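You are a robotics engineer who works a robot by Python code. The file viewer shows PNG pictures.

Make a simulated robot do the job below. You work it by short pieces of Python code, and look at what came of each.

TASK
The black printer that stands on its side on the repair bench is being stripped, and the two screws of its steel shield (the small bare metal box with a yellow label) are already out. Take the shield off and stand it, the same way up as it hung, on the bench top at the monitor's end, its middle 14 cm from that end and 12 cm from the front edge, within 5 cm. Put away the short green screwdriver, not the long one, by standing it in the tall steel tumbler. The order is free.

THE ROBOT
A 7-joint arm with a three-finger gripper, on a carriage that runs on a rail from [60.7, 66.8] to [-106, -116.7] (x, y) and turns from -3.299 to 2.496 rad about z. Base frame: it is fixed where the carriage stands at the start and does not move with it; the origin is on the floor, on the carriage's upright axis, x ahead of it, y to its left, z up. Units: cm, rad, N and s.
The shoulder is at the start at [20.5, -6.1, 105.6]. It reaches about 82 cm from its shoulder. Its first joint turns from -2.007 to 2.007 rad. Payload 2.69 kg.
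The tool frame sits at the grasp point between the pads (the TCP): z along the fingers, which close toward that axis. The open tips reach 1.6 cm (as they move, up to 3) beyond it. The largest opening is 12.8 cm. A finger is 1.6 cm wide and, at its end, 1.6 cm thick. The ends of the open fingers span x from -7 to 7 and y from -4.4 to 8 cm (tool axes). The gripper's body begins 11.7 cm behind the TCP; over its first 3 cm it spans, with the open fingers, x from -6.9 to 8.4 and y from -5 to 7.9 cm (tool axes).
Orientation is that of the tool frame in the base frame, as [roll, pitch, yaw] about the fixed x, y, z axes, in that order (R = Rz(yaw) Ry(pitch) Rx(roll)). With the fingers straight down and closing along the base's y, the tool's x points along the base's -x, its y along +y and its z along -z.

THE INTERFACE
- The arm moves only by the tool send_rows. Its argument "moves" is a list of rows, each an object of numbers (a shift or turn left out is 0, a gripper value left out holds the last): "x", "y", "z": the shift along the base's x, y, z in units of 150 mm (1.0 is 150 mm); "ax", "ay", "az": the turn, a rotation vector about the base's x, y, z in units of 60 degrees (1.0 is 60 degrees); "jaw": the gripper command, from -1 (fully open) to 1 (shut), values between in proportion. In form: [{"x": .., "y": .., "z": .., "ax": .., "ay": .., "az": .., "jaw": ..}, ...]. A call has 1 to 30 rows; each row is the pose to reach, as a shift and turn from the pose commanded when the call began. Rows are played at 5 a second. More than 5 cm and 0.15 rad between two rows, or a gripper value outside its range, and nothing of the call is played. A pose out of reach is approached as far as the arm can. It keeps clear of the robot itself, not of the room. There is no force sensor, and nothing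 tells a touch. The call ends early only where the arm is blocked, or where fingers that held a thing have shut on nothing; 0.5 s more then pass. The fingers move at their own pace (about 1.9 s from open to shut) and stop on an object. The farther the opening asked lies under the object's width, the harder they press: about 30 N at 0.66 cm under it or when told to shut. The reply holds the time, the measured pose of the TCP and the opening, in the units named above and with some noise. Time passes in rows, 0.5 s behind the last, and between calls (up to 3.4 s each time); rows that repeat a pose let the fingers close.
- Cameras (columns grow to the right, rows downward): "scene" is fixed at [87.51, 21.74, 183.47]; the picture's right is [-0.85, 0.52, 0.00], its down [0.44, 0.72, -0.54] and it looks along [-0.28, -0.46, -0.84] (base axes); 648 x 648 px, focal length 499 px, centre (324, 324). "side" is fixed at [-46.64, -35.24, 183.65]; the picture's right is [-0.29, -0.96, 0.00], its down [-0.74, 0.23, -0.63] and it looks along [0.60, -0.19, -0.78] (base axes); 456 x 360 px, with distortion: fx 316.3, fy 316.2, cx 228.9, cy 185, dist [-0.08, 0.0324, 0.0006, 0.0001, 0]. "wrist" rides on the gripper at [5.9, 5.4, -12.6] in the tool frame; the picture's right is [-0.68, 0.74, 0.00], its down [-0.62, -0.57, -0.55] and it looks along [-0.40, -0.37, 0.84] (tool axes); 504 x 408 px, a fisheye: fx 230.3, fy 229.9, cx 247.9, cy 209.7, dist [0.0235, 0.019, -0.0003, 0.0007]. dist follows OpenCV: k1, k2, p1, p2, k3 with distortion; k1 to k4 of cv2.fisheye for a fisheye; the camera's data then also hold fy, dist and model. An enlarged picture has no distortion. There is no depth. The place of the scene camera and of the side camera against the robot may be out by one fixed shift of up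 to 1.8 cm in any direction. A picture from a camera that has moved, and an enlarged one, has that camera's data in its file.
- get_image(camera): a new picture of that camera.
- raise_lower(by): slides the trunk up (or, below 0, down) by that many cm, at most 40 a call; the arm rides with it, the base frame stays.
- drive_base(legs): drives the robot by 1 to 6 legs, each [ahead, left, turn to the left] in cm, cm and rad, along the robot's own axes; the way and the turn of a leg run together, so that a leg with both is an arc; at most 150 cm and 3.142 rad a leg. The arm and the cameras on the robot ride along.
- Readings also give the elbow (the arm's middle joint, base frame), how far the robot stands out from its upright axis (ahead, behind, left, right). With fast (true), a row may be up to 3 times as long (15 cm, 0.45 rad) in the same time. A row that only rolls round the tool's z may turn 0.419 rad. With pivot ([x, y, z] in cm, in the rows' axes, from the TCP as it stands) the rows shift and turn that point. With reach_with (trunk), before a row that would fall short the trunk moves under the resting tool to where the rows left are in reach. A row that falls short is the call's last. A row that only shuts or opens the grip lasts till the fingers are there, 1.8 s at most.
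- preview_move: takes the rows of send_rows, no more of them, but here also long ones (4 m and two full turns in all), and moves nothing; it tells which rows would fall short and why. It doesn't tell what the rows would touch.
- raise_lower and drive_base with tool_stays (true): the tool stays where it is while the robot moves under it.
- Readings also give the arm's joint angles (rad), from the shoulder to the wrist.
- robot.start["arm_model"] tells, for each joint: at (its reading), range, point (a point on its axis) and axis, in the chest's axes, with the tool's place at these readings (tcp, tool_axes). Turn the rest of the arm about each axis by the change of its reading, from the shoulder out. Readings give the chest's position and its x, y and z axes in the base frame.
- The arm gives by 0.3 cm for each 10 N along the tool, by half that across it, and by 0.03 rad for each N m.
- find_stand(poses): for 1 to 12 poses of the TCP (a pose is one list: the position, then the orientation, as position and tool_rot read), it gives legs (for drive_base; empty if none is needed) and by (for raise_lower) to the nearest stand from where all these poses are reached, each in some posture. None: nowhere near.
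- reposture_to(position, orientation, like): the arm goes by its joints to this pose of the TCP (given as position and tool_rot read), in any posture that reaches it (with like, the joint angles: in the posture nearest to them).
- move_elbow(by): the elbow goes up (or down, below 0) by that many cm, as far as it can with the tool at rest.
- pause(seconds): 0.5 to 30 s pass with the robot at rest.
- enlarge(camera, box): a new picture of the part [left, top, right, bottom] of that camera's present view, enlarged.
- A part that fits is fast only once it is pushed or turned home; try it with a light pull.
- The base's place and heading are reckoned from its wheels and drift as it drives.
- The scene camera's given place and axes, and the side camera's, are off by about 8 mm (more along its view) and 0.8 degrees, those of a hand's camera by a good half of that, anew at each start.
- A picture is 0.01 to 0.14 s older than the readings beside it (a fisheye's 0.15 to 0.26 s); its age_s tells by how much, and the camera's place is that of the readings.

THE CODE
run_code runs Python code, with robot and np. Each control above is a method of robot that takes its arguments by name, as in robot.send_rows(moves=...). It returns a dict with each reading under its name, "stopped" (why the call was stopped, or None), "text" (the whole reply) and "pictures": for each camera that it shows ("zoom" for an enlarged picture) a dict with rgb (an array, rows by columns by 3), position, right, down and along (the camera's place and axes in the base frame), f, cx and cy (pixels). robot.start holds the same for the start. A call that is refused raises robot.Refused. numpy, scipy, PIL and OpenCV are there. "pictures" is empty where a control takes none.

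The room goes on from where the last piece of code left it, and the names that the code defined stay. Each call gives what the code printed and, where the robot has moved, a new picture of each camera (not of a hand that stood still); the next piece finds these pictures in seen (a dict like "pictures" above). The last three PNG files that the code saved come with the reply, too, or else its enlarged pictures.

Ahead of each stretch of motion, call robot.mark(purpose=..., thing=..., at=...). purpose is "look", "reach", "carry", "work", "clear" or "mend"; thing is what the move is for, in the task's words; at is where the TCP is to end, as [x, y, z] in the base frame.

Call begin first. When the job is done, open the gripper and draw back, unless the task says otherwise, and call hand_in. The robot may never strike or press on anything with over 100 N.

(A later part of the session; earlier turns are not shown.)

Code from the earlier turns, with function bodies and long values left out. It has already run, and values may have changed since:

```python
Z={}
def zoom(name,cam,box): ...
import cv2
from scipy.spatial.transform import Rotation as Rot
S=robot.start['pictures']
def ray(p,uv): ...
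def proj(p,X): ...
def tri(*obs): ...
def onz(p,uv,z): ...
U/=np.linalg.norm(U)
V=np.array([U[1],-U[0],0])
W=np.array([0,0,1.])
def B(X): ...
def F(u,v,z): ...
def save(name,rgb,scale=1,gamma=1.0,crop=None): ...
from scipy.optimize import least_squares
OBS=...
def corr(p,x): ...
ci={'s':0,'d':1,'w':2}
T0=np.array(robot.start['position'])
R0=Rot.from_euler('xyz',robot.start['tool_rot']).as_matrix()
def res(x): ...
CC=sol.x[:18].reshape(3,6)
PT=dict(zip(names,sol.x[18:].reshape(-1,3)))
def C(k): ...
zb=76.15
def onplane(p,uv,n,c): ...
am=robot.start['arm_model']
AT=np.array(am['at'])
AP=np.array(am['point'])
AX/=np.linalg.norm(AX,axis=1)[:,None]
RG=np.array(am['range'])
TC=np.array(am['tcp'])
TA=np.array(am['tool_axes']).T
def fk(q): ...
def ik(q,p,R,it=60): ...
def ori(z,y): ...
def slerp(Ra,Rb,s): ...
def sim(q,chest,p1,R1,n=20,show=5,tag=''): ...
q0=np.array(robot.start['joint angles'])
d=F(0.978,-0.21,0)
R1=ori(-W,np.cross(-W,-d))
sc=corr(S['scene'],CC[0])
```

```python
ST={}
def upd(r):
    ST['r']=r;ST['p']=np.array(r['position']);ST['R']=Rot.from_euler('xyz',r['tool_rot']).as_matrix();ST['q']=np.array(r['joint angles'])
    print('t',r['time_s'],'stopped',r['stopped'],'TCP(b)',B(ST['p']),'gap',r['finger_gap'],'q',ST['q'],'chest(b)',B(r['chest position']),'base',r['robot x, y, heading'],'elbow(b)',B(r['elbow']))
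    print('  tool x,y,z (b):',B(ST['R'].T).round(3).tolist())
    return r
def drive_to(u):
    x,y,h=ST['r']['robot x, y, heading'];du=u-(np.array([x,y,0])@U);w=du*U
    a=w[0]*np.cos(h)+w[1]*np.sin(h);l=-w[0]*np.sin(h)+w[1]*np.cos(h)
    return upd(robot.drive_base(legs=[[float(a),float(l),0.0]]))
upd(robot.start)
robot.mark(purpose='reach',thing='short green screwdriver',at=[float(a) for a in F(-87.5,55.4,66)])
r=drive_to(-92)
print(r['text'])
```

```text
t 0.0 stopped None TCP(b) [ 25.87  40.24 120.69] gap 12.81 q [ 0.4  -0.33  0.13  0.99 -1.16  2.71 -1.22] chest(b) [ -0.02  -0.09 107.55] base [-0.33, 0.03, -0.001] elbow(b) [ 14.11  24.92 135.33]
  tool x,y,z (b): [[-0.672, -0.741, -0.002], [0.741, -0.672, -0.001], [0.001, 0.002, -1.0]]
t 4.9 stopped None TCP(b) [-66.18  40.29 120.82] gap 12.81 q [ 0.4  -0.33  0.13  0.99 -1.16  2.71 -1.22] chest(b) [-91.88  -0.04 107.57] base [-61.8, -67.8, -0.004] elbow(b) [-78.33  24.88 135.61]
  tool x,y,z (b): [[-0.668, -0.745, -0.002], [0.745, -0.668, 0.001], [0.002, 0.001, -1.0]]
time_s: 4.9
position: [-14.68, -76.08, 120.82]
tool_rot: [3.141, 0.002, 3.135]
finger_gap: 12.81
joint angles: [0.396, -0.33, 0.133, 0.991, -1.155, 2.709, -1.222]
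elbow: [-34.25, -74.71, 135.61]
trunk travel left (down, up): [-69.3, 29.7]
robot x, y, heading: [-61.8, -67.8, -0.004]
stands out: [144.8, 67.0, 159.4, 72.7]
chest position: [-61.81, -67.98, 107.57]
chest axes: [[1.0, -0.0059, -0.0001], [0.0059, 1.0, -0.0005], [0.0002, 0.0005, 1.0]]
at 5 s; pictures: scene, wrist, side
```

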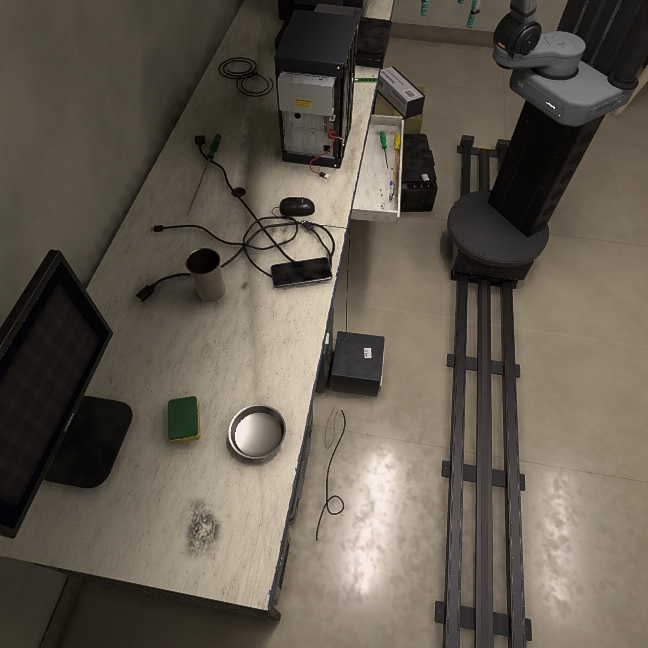

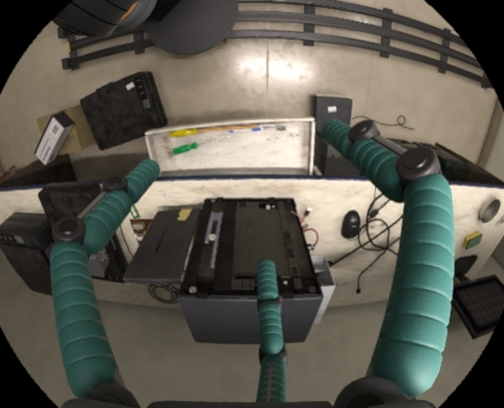

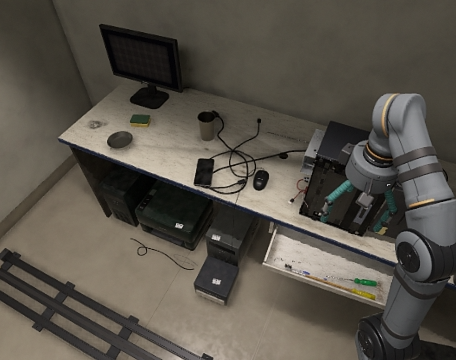

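```python
POSE={k:(T0,R0) for k in Z if k[0]=='w'}
def wz(name,box):
    zoom(name,'wrist',box);POSE[name]=(ST['p'].copy(),ST['R'].copy());return Z[name]
wz('w1_dr',[150,105,240,190])
wz('w1_sh',[280,245,350,330])
zoom('d_gr1','side',[305,150,415,240])
save('a.png',Z['w1_dr']['rgb'],1.5);save('b.png',Z['w1_sh']['rgb'],1.5,0.8);save('c.png',Z['d_gr1']['rgb'],2,0.8)
```

```text
w1_dr 4.88 times; it has an f, cx and cy of its own (504, 504, 3)
w1_sh 4.80 times; it has an f, cx and cy of its own (504, 504, 3)
d_gr1 3.89 times; it has an f, cx and cy of its own (360, 456, 3)
at 5 s; pictures: a.png, b.png, c.png
```

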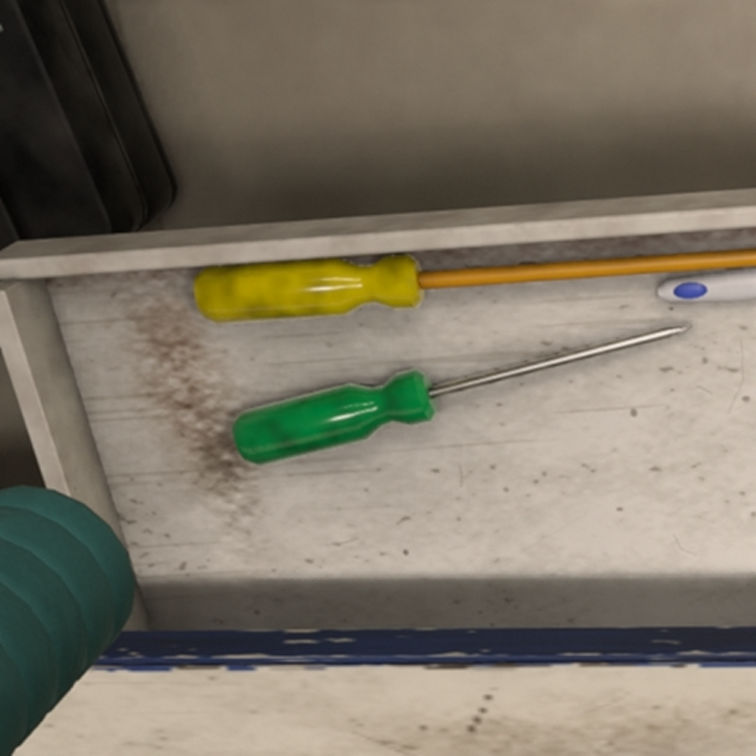

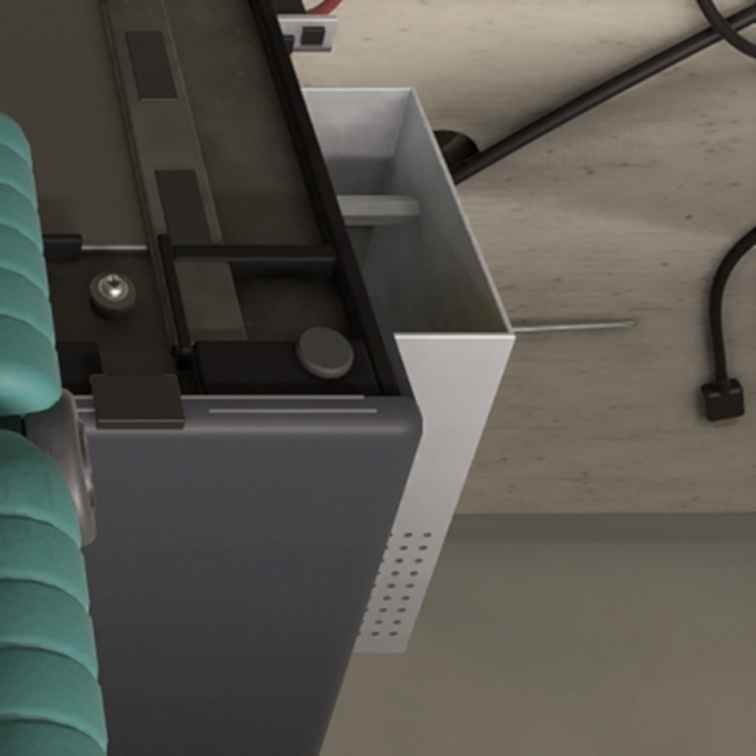

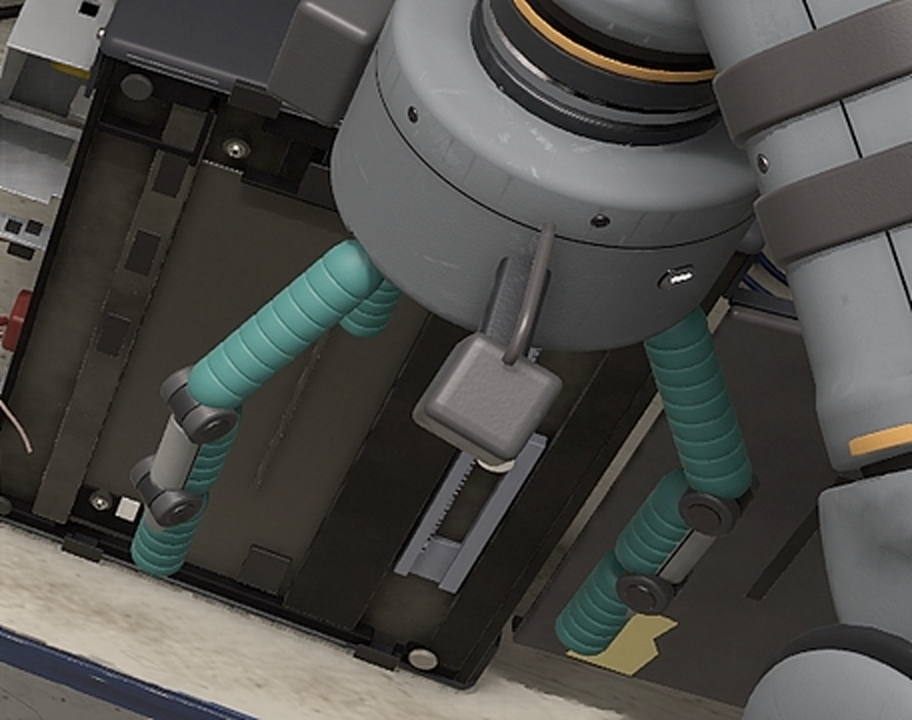

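```python
def add(n,k,uv,s=1.0): OBS.setdefault(n,[]).append((k,tuple((np.array(uv,float)+0.5)/s-0.5)))
add('sdtip','w1_dr',(688,327),1.5);add('sdneck','w1_dr',(430,393),1.5);add('blue','w1_dr',(689,290),1.5)
add('sh_tf','w1_sh',(514,335),1.5);add('sh_bf','w1_sh',(413,88),1.5);add('sh_tb','w1_sh',(405,653),1.5);add('sh_tf_in','w1_sh',(394,335),1.5)
add('ltip','w1_sh',(637,323),1.5);add('plug','w1_sh',(724,404),1.5)
OBS['yneck']=[('s_dr',(384,229)),('d_dr',(180,200)),('w_dr',(88,243))];add('yneck','w1_dr',(420,280),1.5)
OBS['gend']=[('d_dr',(319,165))];add('gend','w1_dr',(236,439),1.5)
OBS['prs2']=[('d_sh',(338,290))];add('prs2','w1_sh',(114,287),1.5);add('prs2','d_gr1',(236,148),2)
T1,R1s=ST['p'].copy(),ST['R'].copy()
TIPS=[('s_gr',(445,588),T0,R0,90),('s_gr',(98,442),T0,R0,210),('d_gr',(284,316),T0,R0,-30),('d_gr',(283,231),T0,R0,210),
      ('d_gr1',(158/2,551/2),T1,R1s,90),('d_gr1',(583/2,630/2),T1,R1s,-30),('d_gr1',(366/2,312/2),T1,R1s,210)]
def grp(k): return k.split('_')[0]
def cam(k,cc,vv):
    p=Z[k]
    if k[0]!='w': return corr(p,cc[ci[k[0]]])
    Rc=np.c_[p['right'],p['down'],p['along']]
    x=np.r_[Rc@cc[2][:3],Rc@cc[2][3:]]+vv.get(grp(k),np.zeros(6))
    return corr(p,x)
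def bundle(extra=None):
    global CC,VV,PT
    names=list(OBS);gs=sorted({grp(k) for n in names for k,_ in OBS[n] if k[0]=='w'})
    X0=np.array([PT[n] if n in PT else tri(*[(Z[k],uv) for k,uv in OBS[n]])[0] for n in names]);ng=len(gs)
    def un(x): return x[:18].reshape(3,6),dict(zip(gs,x[18:18+6*ng].reshape(-1,6))),dict(zip(names,x[18+6*ng:].reshape(-1,3)))
    def pp(q,X):
        c=X-q['position'];w=c@q['along'];return np.array([q['f']*(c@q['right'])/w+q['cx'],q['f']*(c@q['down'])/w+q['cy']])
    def res(x):
        cc,vv,d=un(x);r=[];ca={}
        def g(k):
            if k not in ca: ca[k]=cam(k,cc,vv)
            return ca[k]
        for n in names:
            for k,uv in OBS[n]: r+=list((pp(g(k),d[n])-uv)/1.5)
        for k,uv,T,R,a in TIPS:
            a=np.radians(a);X=T+R@[7.2*np.cos(a),7.2*np.sin(a),0.9];q=g(k)
            r+=list((pp(q,X)-uv)/(0.2*q['f']/np.linalg.norm(X-q['position'])))
        for c,(sp,sr) in enumerate([(1.2,0.01),(1.2,0.01),(0.3,0.006)]): r+=list(cc[c,:3]/sp)+list(cc[c,3:]/sr)
        for k in gs: r+=list(vv[k][:3]/(np.array([.4,.4,.1]) if k=='w' else 0.1))+list(vv[k][3:]/0.003)
        r+=[(d['spot'][2]-d['stain'][2])/0.1,(d['grom'][2]-d['stain'][2])/0.15]
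        return np.array(r)
    s=least_squares(res,np.r_[np.zeros(18+6*ng),X0.ravel()],loss='soft_l1',x_scale='jac',max_nfev=40)
    CC,VV,PT=un(s.x);print('cost',s.cost,np.abs(s.fun).max());print(np.c_[CC[:,:3],np.degrees(CC[:,3:])])
    for k in VV: print(k,B(VV[k][:3]),np.degrees(VV[k][3:]))
    for n in names: print(n,B(PT[n]))
def C(k): return cam(k,CC,VV)
bundle()
print('edge',[B(onz(C('w1_dr'),np.array(uv)/1.5,PT['spot'][2])) for uv in[(110,662),(750,659)]])
print('front panel', [ (B(a),e) for a,e in [tri((C('s_dr'),(422,79)),(C('w1_dr'),(-3/1.5,259/1.5))), tri((C('s_dr'),(412,62)),(C('d_dr'),(438,287)))]])
```

```text
cost 32.90395459423639 8.339134239346492
[[-0.26  1.19  0.35 -0.09  0.47 -0.69]
 [-0.12  0.53 -0.72 -0.2  -0.18 -0.54]
 [-0.35  0.36  0.06  0.08 -0.04 -0.28]]
w [ 0.03 -0.1  -0.04] [-0.01  0.02  0.04]
w1 [-0.03  0.03  0.05] [-0.01  0.02  0.  ]
sh_tb [-49.35  83.54 106.52]
sh_tf [-49.27  68.48 106.48]
sh_bf [-49.26  68.49  97.68]
sh_bb [-49.41  83.59  97.65]
hole_f [-49.12  71.06 100.23]
hole_b [-49.44  81.63 103.6 ]
sq [-51.92  72.13 106.56]
sh_tf_in [-52.85  68.41 106.56]
sh_bf_in [-52.84  68.64  97.39]
tum [ 1.5  92.09 88.7 ]
ltip [-23.9 107.7  76.2]
grom [-37.06  95.38  76.15]
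spot [-1.95 84.01 76.26]
plug [-17.56 114.16  76.67]
dish [38.22 70.08 78.07]
sponge [38.24 87.09 78.81]
sdtip [-71.68  51.11  63.42]
sdneck [-82.54  53.59  63.83]
blue [-71.55  49.53  63.94]
prscrew [-52.97  67.63  77.63]
stain [59.27 75.63 76.25]
yneck [-82.21  48.91  64.43]
gend [-90.44  54.95  65.44]
prs2 [-59.69  66.35 106.63]
edge [array([-92.97,  59.82,  76.26]), array([-69.02,  59.91,  76.26])]
front panel [(array([-98.25,  47.82,  65.62]), array([0.11, 0.11])), (array([-98.45,  48.85,  66.83]), array([0., 0.]))]
at 5 s; pictures: none, as the robot has not moved
```

```python
from scipy.interpolate import PchipInterpolator
ST['jaw']=-1.0
def jaw_of(o): return float(np.clip(1-o/6.4,-1,1))
def path(wps,step=3.5,rstep=0.11,nmin=2,p0=None,R0_=None,ease=True):
    """wps: list of (pos,R,jaw or None); smooth rows through them"""
    p0=ST['p'] if p0 is None else p0;Ra=ST['R'] if R0_ is None else R0_
    Y=[np.r_[0,0,0,0,0,0,ST['jaw']]];s=[0];Rp=Ra
    for p,R,j in wps:
        y=np.r_[B(np.array(p)-p0),Rot.from_matrix(R@Ra.T).as_rotvec(),Y[-1][6] if j is None else j]
        s.append(s[-1]+max(np.linalg.norm(y[:3]-Y[-1][:3])/step,Rot.from_matrix(R@Rp.T).magnitude()/rstep,1e-3));Y.append(y);Rp=R
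    f=PchipInterpolator(s,np.array(Y));n=max(nmin,int(np.ceil(s[-1]))+(2 if ease else 0))
    w=np.ones(n)
    if ease and n>=4: w[0]=w[-1]=0.35;w[1]=w[-2]=0.7
    t=np.cumsum(w)/w.sum()*s[-1];rows=[];poses=[]
    for y in f(t):
        dp=F(*y[:3]);a=y[3:6]/np.radians(60)
        rows.append(dict(x=float(dp[0]/15),y=float(dp[1]/15),z=float(dp[2]/15),ax=float(a[0]),ay=float(a[1]),az=float(a[2]),jaw=float(np.clip(y[6],-1,1))))
        poses.append((p0+dp,Rot.from_rotvec(y[3:6]).as_matrix()@Ra))
    return rows,poses
def play(rows):
    r=robot.send_rows(moves=rows);ST['jaw']=rows[-1].get('jaw',ST['jaw']);upd(r)
    if r['stopped']: print(r['text'])
    return r
dsd=PT['sdtip']-PT['sdneck'];dsd[2]=0;dsd/=np.linalg.norm(dsd);print(B(dsd))
Rg=ori(-W,np.cross(-W,-dsd))
upd(robot.raise_lower(by=-16))
rows,poses=path([(F(-87.5,53.5,83),Rg,jaw_of(5.2))])
pv=robot.preview_move(moves=rows);print(len(rows),pv['text'])
```

```text
[ 0.97 -0.22  0.  ]
t 7.4 stopped None TCP(b) [-66.2   40.44 104.87] gap 12.81 q [ 0.4  -0.33  0.13  0.99 -1.16  2.71 -1.22] chest(b) [-91.98   0.05  91.63] base [-61.82, -67.83, -0.004] elbow(b) [-78.34  25.22 119.45]
  tool x,y,z (b): [[-0.668, -0.745, -0.002], [0.745, -0.668, 0.001], [0.002, 0.001, -1.0]]
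12 every row is in reach
at 7 s; pictures: scene, wrist, side
```

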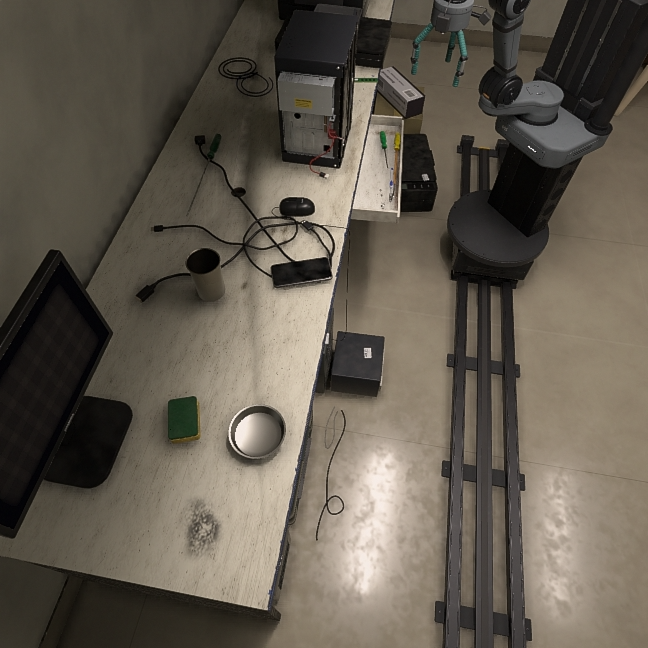

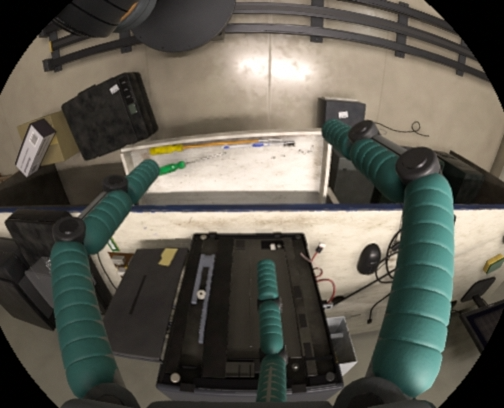

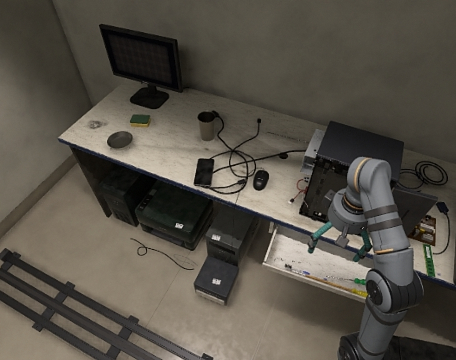

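```python
T2,R2s=ST['p'].copy(),ST['R'].copy()
zoom('s_gr2','scene',[395,0,503,108])
wz('w2_sh',[300,300,380,390])
r=play(rows)
T3,R3s=ST['p'].copy(),ST['R'].copy()
zoom('s_gr3','scene',[340,20,448,128])
save('a.png',Z['s_gr2']['rgb'],1.3,0.8);save('b.png',Z['w2_sh']['rgb'],1.5,0.7);save('c.png',Z['s_gr3']['rgb'],1.3,0.8)
```

```text
s_gr2 6.00 times; it has an f, cx and cy of its own (648, 648, 3)
w2_sh 3.21 times; it has an f, cx and cy of its own (504, 504, 3)
t 10.5 stopped None TCP(b) [-87.46  53.45  82.8 ] gap 5.2 q [ 1.   -0.41  0.29  1.74 -0.36  1.3  -2.02] chest(b) [-91.97   0.07  91.63] base [-61.82, -67.83, -0.004] elbow(b) [-90.62  31.25 117.9 ]
  tool x,y,z (b): [[-0.975, 0.222, -0.001], [-0.222, -0.975, 0.002], [0.001, -0.002, -1.0]]
s_gr3 6.00 times; it has an f, cx and cy of its own (648, 648, 3)
at 10 s; pictures: scene, wrist, side, a.png, b.png, c.png
```

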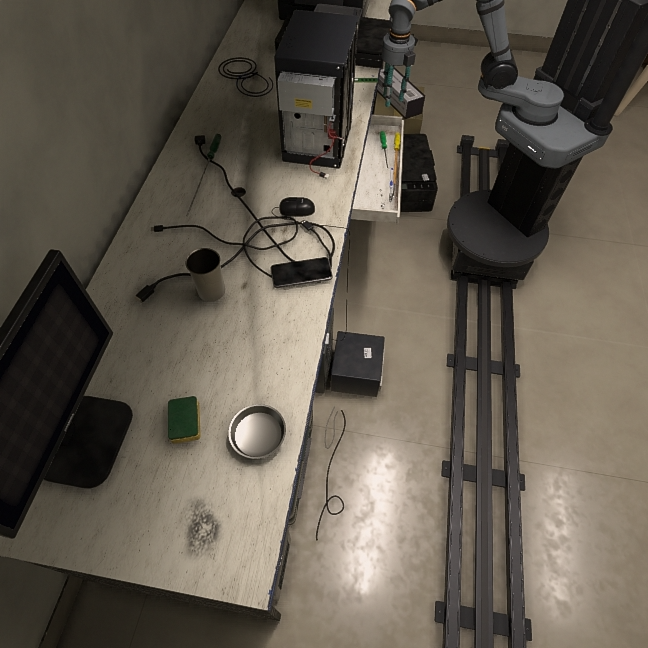

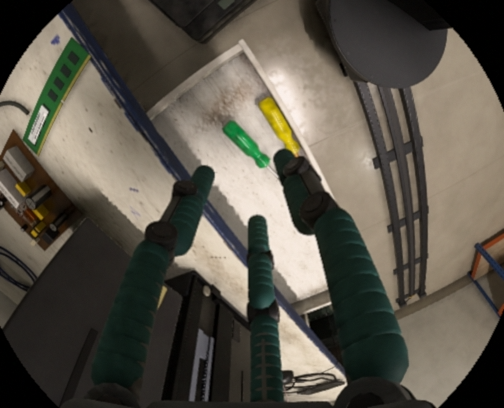

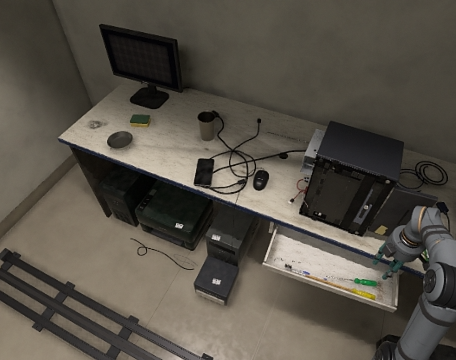

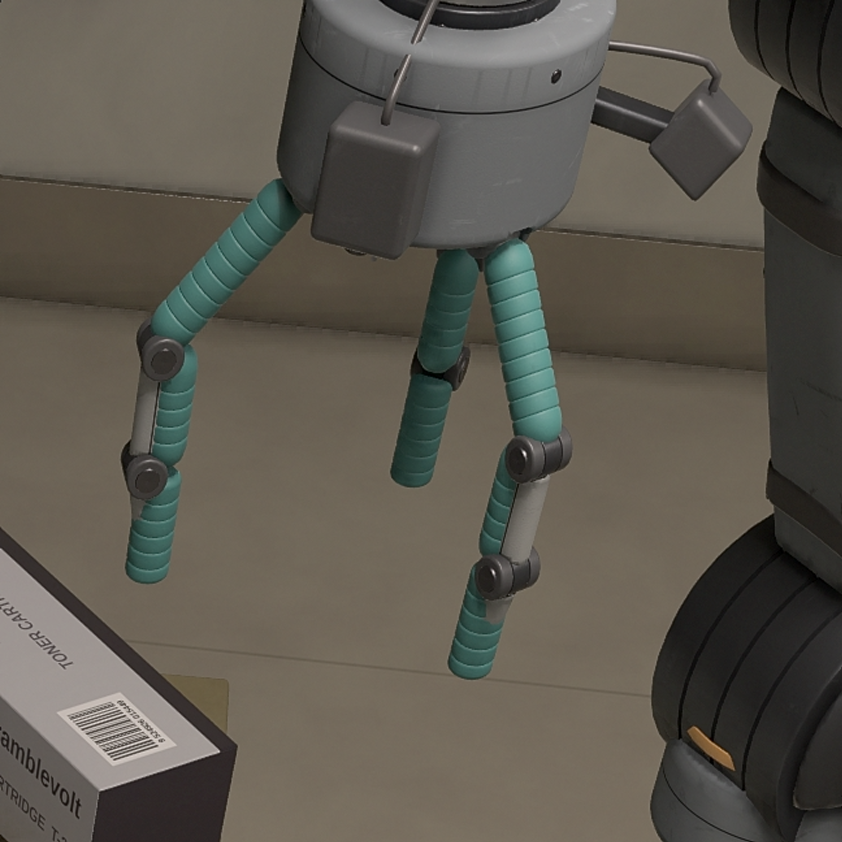

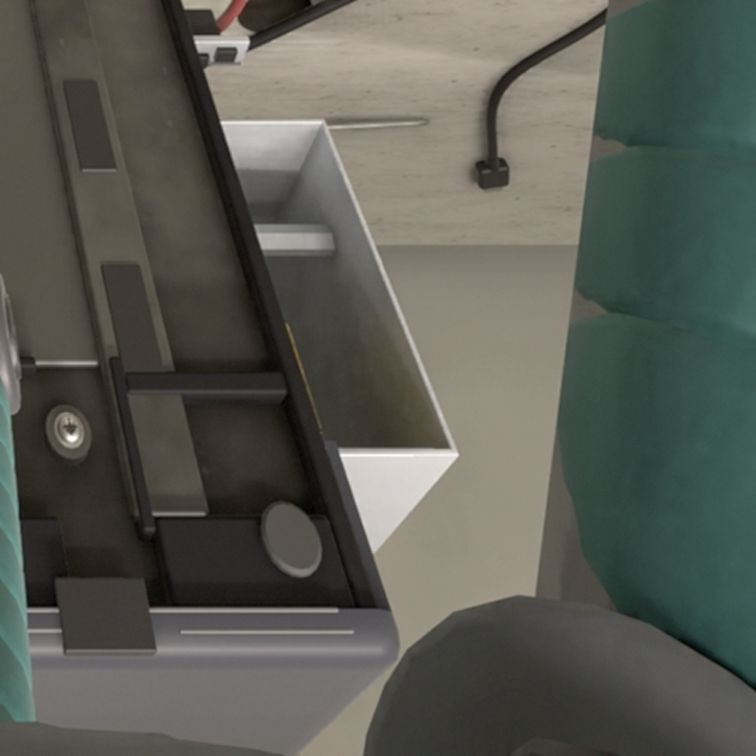

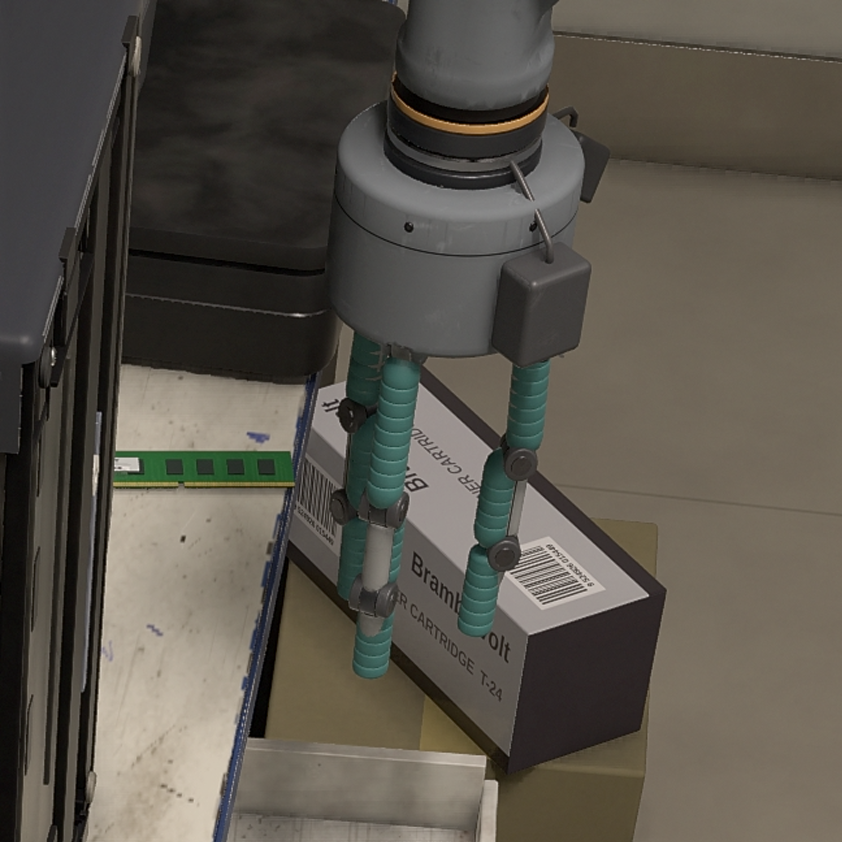

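```python
wz('w3_dr',[170,70,330,240])
wz('w3_h',[210,90,300,180])
zoom('d_gr3','side',[345,235,421,305])
save('a.png',Z['w3_dr']['rgb'],1.8,0.8);save('b.png',Z['w3_h']['rgb'],1.5,0.9);save('c.png',Z['d_gr3']['rgb'],2,0.8)
```

```text
w3_dr 2.56 times; it has an f, cx and cy of its own (504, 504, 3)
w3_h 4.88 times; it has an f, cx and cy of its own (504, 504, 3)
d_gr3 4.89 times; it has an f, cx and cy of its own (360, 456, 3)
at 10 s; pictures: a.png, b.png, c.png
```

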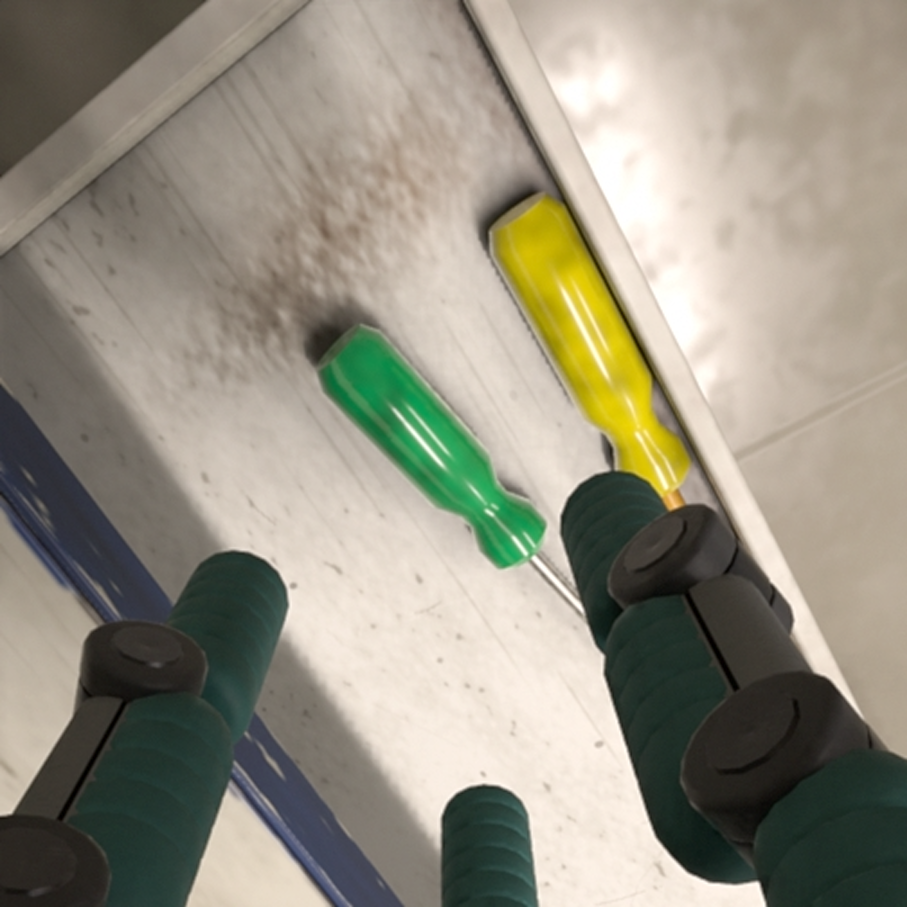

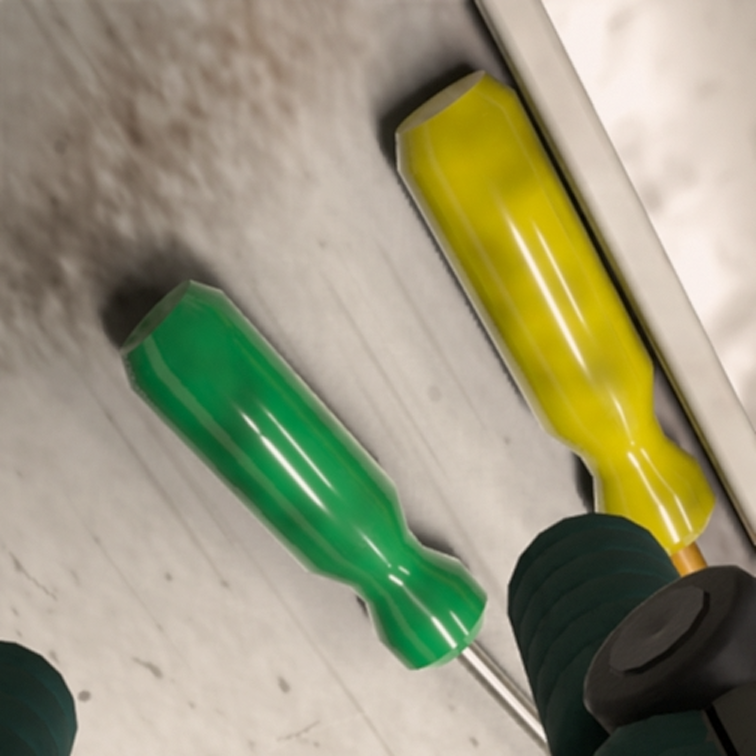

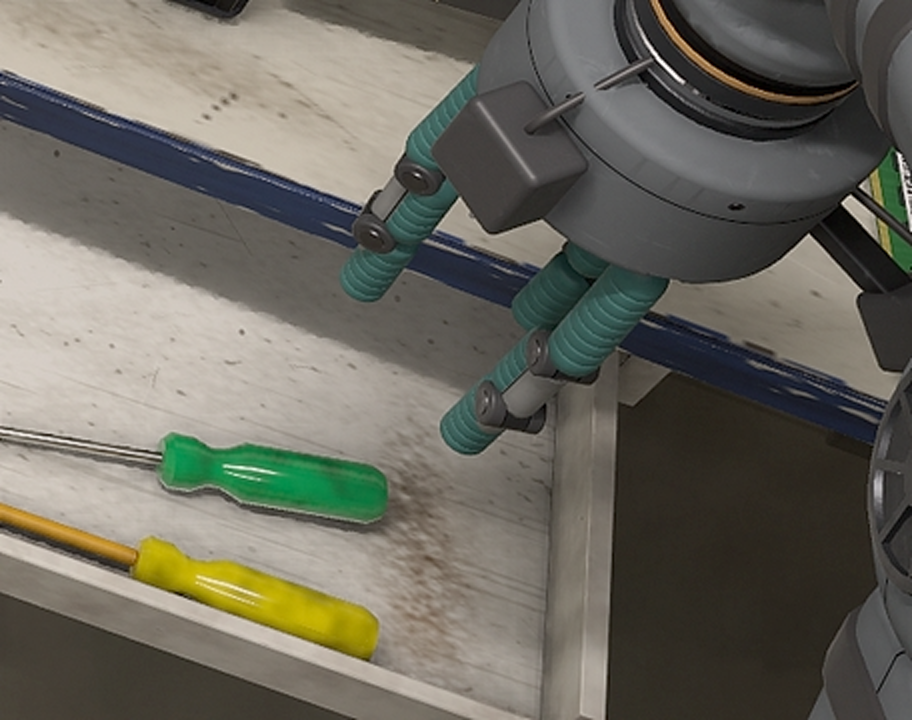

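```python
OBS.pop('gend');PT.pop('gend')
add('waist','w3_h',(385,567),1.5);add('waist','w1_dr',(383.5,404),1.5);add('waist','d_gr3',(210.5,467.5),2);add('waist','s_dr',(319,199))
add('sh_tf','w2_sh',(458,453),1.5);add('sh_bf','w2_sh',(324,120),1.5);add('ltip','w2_sh',(429,121),1.5);add('plug','w2_sh',(493,176),1.5);add('prs2','w2_sh',(70,431),1.5)
for k,s,l in [('w3_dr',1.8,[(599,744),(578,685),(414,577),(319,584),(488,427)]),('w1_dr',1.5,[(633,412),(405,552),(612,438),(347,549),(510,473)]),('d_gr3',2,[(241,332),(57,154),(33,416),(178,335)])]:
    print(k,[B(onz(C(k),np.array(uv)/s,63.1))[:2] for uv in l])
add('edge_spot','w1_dr',(483,710),1.5);add('edge_spot','d_gr3',(218,102),2)
bundle()
def tool(X,T=None,R=None):
    T=ST['p'] if T is None else T;R=ST['R'] if R is None else R
    return (np.array(X)-T)@R
for n,o in dict(A=[('s_gr3',(475,627),1.3),('d_gr3',(463,436),2),('w3_dr',(610,518),1.8)],Cc=[('s_gr3',(371,668),1.3),('d_gr3',(360,285),2),('w3_dr',(485,818),1.8)],Bb=[('d_gr3',(531,314),2),('w3_dr',(240,592),1.8)]).items():
    X,e=tri(*[(C(k),np.array(uv)/s) for k,uv,s in o]);print(n,tool(X),e)
zw=PT['waist'][2]
c=C('w3_h')
for n,uv,z in[('end',(157,315),zw+0.35),('thickL',(308,570),zw+0.1),('thickR',(398,492),zw+0.1),('endL',(131,386),zw+0.3),('endR',(222,291),zw+0.3),('waist',(385,567),zw),('waistL',(358,593),zw),('waistR',(412,540),zw),('shaft',(540,735),zw-0.3),('yellowL',(398,168),zw+0.4),('yellowL2',(548,440),zw+0.4)]:
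    print(n,B(onz(c,np.array(uv)/1.5,z)))
```

```text
w3_dr [array([-73.9 ,  55.06]), array([-76.47,  54.67]), array([-82.75,  57.59]), array([-84.07,  60.42]), array([-85.83,  53.2 ])]
w1_dr [array([-74.24,  54.71]), array([-84.76,  60.88]), array([-75.21,  55.82]), array([-87.3 ,  60.71]), array([-79.72,  57.32])]
d_gr3 [array([-84.67,  60.87]), array([-76.17,  65.83]), array([-77.64,  53.7 ]), array([-82.34,  59.66])]
cost 35.71650837511606 8.597613682154153
[[-0.35  1.28  0.44 -0.14  0.37 -0.66]
 [-0.24  0.58 -0.9  -0.3  -0.3  -0.49]
 [-0.18  0.27  0.08 -0.03 -0.02 -0.31]]
w [-0.09 -0.07 -0.03] [-0.04 -0.    0.04]
w1 [-0.17  0.13  0.06] [-0.03 -0.01 -0.  ]
w2 [ 0.05 -0.01 -0.01] [-0.    0.02 -0.  ]
w3 [-0.01 -0.02 -0.01] [0.01 0.04 0.01]
sh_tb [-49.3   83.62 106.6 ]
sh_tf [-49.23  68.56 106.53]
sh_bf [-49.22  68.59  97.72]
sh_bb [-49.33  83.69  97.74]
hole_f [-49.07  71.16 100.28]
hole_b [-49.38  81.72 103.68]
sq [-51.88  72.22 106.61]
sh_tf_in [-52.82  68.49 106.61]
sh_bf_in [-52.8   68.74  97.43]
tum [ 1.56 92.19 88.81]
ltip [-23.81 107.82  76.36]
grom [-37.01  95.52  76.24]
spot [-1.89 84.14 76.34]
plug [-17.48 114.3   76.81]
dish [38.27 70.18 78.12]
sponge [38.3  87.19 78.89]
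sdtip [-71.63  51.3   63.43]
sdneck [-82.5   53.8   63.82]
blue [-71.51  49.73  63.94]
prscrew [-52.88  67.77  77.7 ]
stain [59.34 75.72 76.32]
yneck [-82.17  49.12  64.42]
prs2 [-59.66  66.37 106.73]
waist [-84.26  54.05  64.58]
edge_spot [-78.89  61.37  77.74]
A [0.11 3.3  2.82] [0.02 0.09 0.08]
Cc [-2.84 -1.75  2.78] [0.02 0.06 0.04]
Bb [ 2.99 -1.76  2.76] [0.02 0.02]
end [-90.22  55.29  64.93]
thickL [-84.95  55.33  64.68]
thickR [-85.42  53.16  64.68]
endL [-89.44  56.34  64.88]
endR [-90.    54.13  64.88]
waist [-84.26  54.06  64.58]
waistL [-84.06  54.74  64.58]
waistR [-84.47  53.37  64.58]
shaft [-79.55  53.04  64.28]
yellowL [-90.22  50.62  64.98]
yellowL2 [-85.01  50.37  64.98]
at 10 s; pictures: none, as the robot has not moved
```

```python
zoom('s_dr2','scene',[360,118,420,178])
def ortho(k,z,ur,vr,res=0.05,c=None):
    us=np.arange(*ur,res);vs=np.arange(*vr,res);uu,vv=np.meshgrid(us,vs)
    X=uu[...,None]*U+vv[...,None]*V+z*W;q=c or C(k);D=X-q['position'];w=D@q['along']
    mx=(q['f']*(D@q['right'])/w+q['cx']).astype(np.float32);my=(q['f']*(D@q['down'])/w+q['cy']).astype(np.float32)
    return cv2.remap(np.asarray(Z[k]['rgb']),mx,my,cv2.INTER_LINEAR)
def hp(a):
    g=a.astype(np.float32).mean(2);return cv2.GaussianBlur(g,(0,0),1.5)-cv2.GaussianBlur(g,(0,0),8)
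for ka,kb,ur,vr in[('s_dr2','w3_dr',(-95,-91.5),(51,58)),('s_dr2','w3_dr',(-82,-73),(55,58.5)),('d_gr3','w3_dr',(-95,-91.5),(51,55)),('d_gr3','w3_dr',(-85,-75),(56,60)),('w1_dr','w3_dr',(-95,-91.5),(51,56))]:
  for z in(63.0,63.5):
    a=hp(ortho(ka,z,(ur[0]-1.5,ur[1]+1.5),(vr[0]-1,vr[1]+1)));b=hp(ortho(kb,z,ur,vr))
    m=cv2.matchTemplate(a,b,cv2.TM_CCOEFF_NORMED);_,mv,_,ml=cv2.minMaxLoc(m);print(ka,kb,z,round(mv,2),'du,dv',round(ml[0]*.05-1.5,2),round(ml[1]*.05-1,2))
ims=[ortho(k,64.4,(-96,-68),(46,60),0.03) for k in('s_dr2','w3_dr','d_gr3','w1_dr')]
save('a.png',np.vstack([np.hstack(ims[:2]),np.hstack(ims[2:])]))
save('b.png',Z['s_dr2']['rgb'],1.3)
```

```text
s_dr2 10.80 times; it has an f, cx and cy of its own (648, 648, 3)
s_dr2 w3_dr 63.0 0.68 du,dv -0.6 0.1
s_dr2 w3_dr 63.5 0.68 du,dv 0.15 0.15
s_dr2 w3_dr 63.0 0.86 du,dv -0.65 0.05
s_dr2 w3_dr 63.5 0.53 du,dv 0.25 0.1
d_gr3 w3_dr 63.0 0.95 du,dv -0.3 0.25
d_gr3 w3_dr 63.5 0.94 du,dv -0.1 0.0
d_gr3 w3_dr 63.0 0.28 du,dv -0.35 0.2
d_gr3 w3_dr 63.5 0.23 du,dv 0.05 0.05
w1_dr w3_dr 63.0 0.93 du,dv -0.35 0.1
w1_dr w3_dr 63.5 0.94 du,dv -0.15 0.05
at 10 s; pictures: a.png, b.png
```

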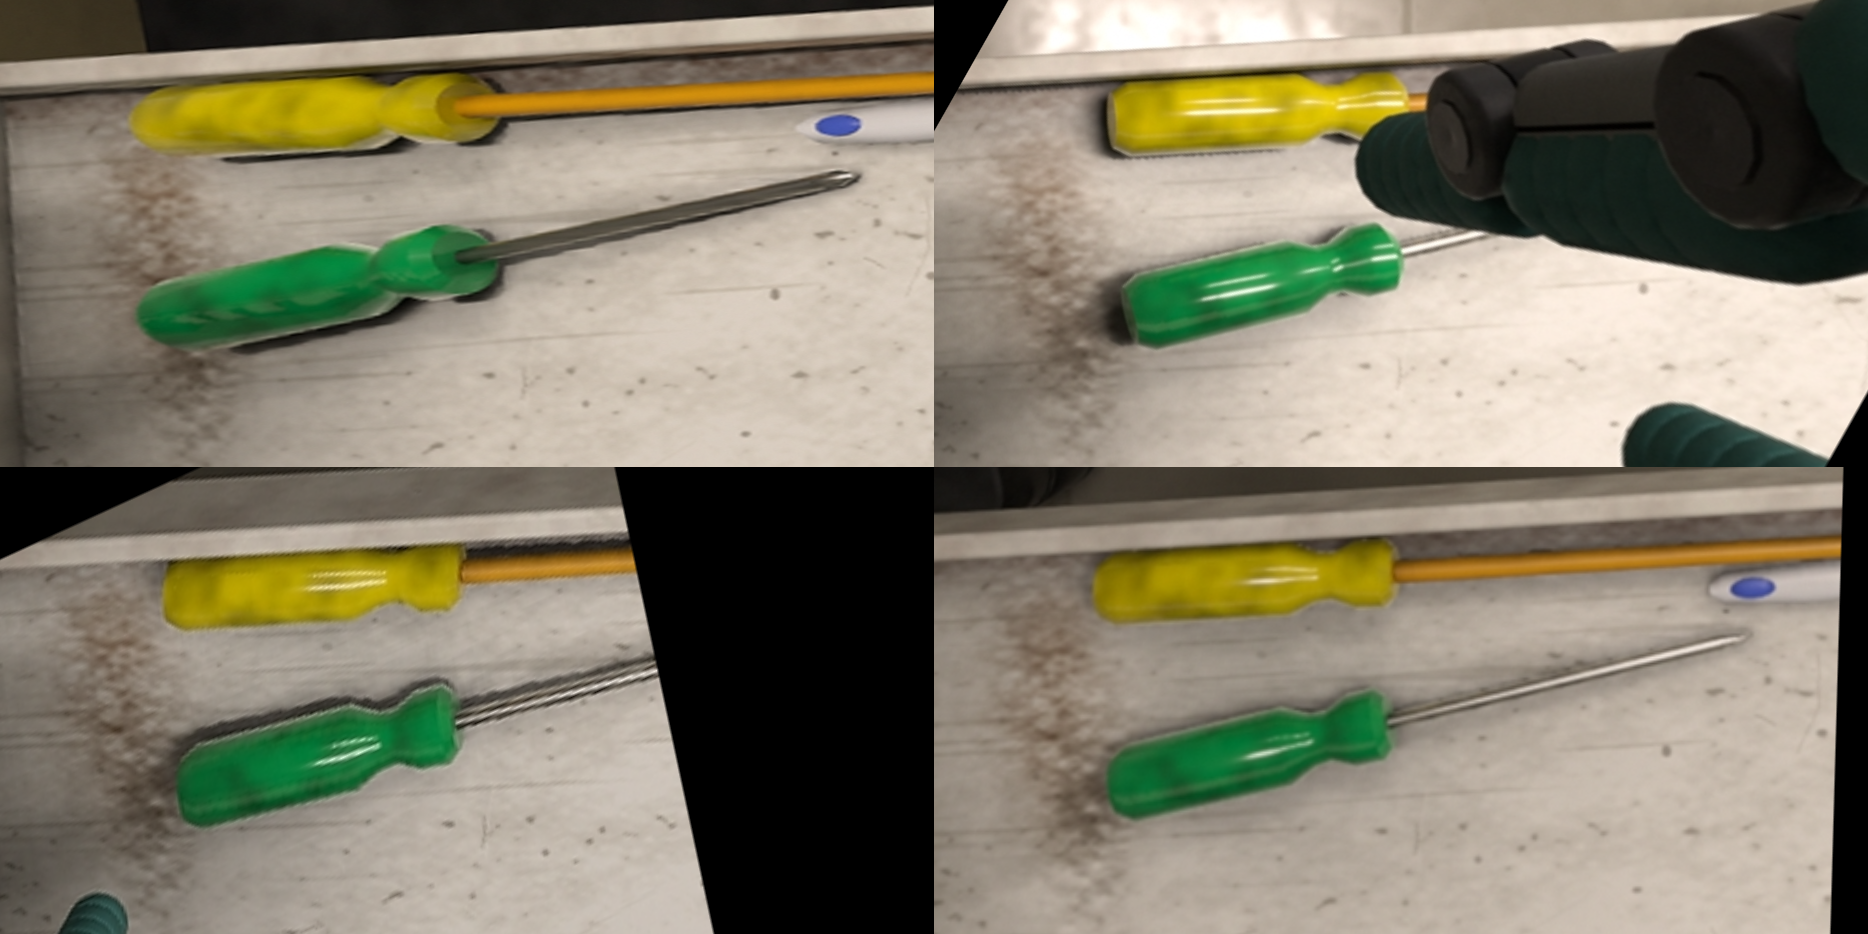

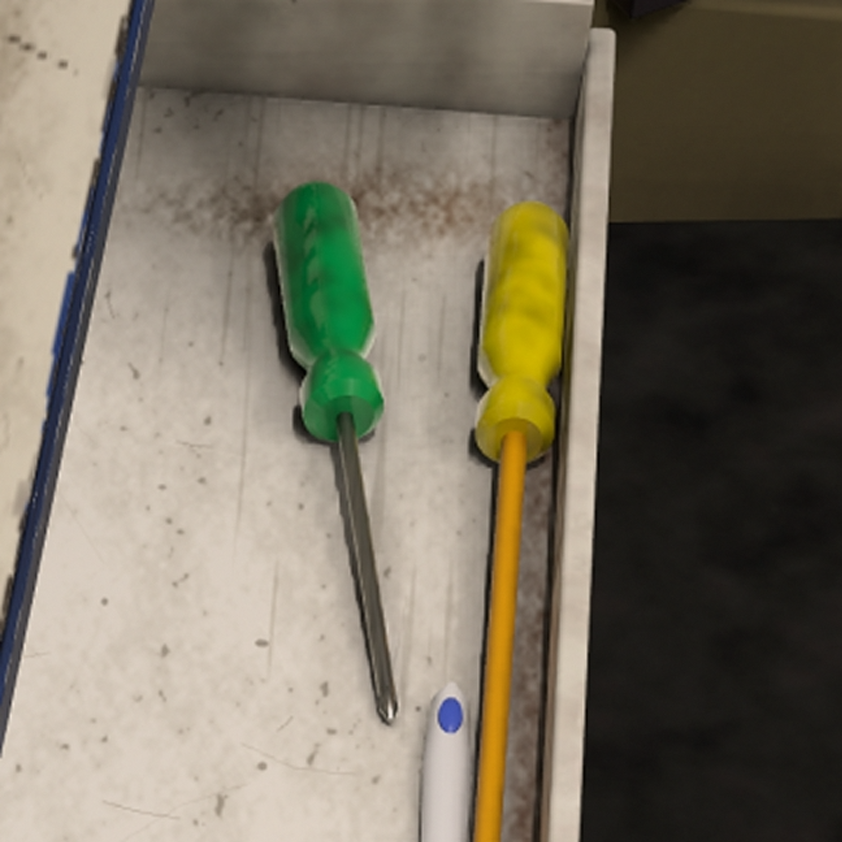

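```python
for n,o in dict(Aup=[('s_gr3',(520,464),1.3),('d_gr3',(537,349),2)],Alo=[('s_gr3',(504,553),1.3),('d_gr3',(488,402),2)]).items():
    X,e=tri(*[(C(k),np.array(uv)/s) for k,uv,s in o]);print(n,tool(X),e)
zb=76.32
print('edge',[B(onz(C('s_dr2'),np.array(uv)/1.3,zb)) for uv in[(152,0),(75,400)]],[B(onz(C('w3_dr'),np.array(uv)/1.8,zb)) for uv in[(0,478),(108,620),(345,907)]])
for n,o in dict(boxc1=[('s_gr3',(540,285),1.3),('d_gr3',(550,195),2)],boxlow=[('s_gr3',(530,365),1.3),('d_gr3',(490,230),2)]).items():
    X,e=tri(*[(C(k),np.array(uv)/s) for k,uv,s in o]);print(n,tool(X),e)
```

```text
Aup [-0.67  4.05 -5.3 ] [0.01 0.01]
Alo [-0.56  3.98 -1.1 ] [0.02 0.02]
edge [array([-81.69,  59.77,  76.32]), array([-65.87,  59.64,  76.32])] [array([-92.9 ,  59.79,  76.32]), array([-89.7 ,  59.91,  76.32]), array([-81.13,  59.83,  76.32])]
boxc1 [ -3.52   3.43 -14.31] [0.37 0.37]
boxlow [ -4.17   3.32 -11.39] [0.31 0.31]
at 10 s; pictures: none, as the robot has not moved
```

```python
H=F(-87.03,54.58,64.85)
yg=Rg[:,1];t=np.radians(4)
Rg2=ori(-W*np.cos(t)-yg*np.sin(t),yg)
Pg=H-Rg2@[0,0.74,1.95];print(B(Pg))
robot.mark(purpose='reach',thing='short green screwdriver',at=[float(a) for a in Pg])
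rows,poses=path([(Pg-Rg2[:,2]*8,Rg2,None),(Pg-Rg2[:,2]*4,Rg2,None),(Pg,Rg2,None)],step=2.0)
r=play(rows)
wz('w4_h',[170,110,340,270])
zoom('s_gr4','scene',[345,80,425,170])
zoom('d_gr4','side',[335,245,400,305])
save('a.png',Z['w4_h']['rgb'],1.6,0.8);save('b.png',Z['s_gr4']['rgb'],1.3,0.9);save('c.png',Z['d_gr4']['rgb'],2,0.8)
```

```text
[-86.9   55.17  66.85]
t 13.1 stopped None TCP(b) [-87.04  55.13  66.93] gap 5.2 q [ 1.01 -0.43  0.6   2.01 -0.13  0.53 -1.78] chest(b) [-91.96   0.06  91.63] base [-61.82, -67.83, -0.004] elbow(b) [-89.16  38.52 113.13]
  tool x,y,z (b): [[-0.975, 0.221, 0.007], [-0.221, -0.973, -0.072], [0.009, 0.071, -0.997]]
w4_h 2.67 times; it has an f, cx and cy of its own (504, 504, 3)
s_gr4 7.20 times; it has an f, cx and cy of its own (648, 648, 3)
d_gr4 5.71 times; it has an f, cx and cy of its own (360, 456, 3)
at 13 s; pictures: scene, wrist, side, a.png, b.png, c.png
```

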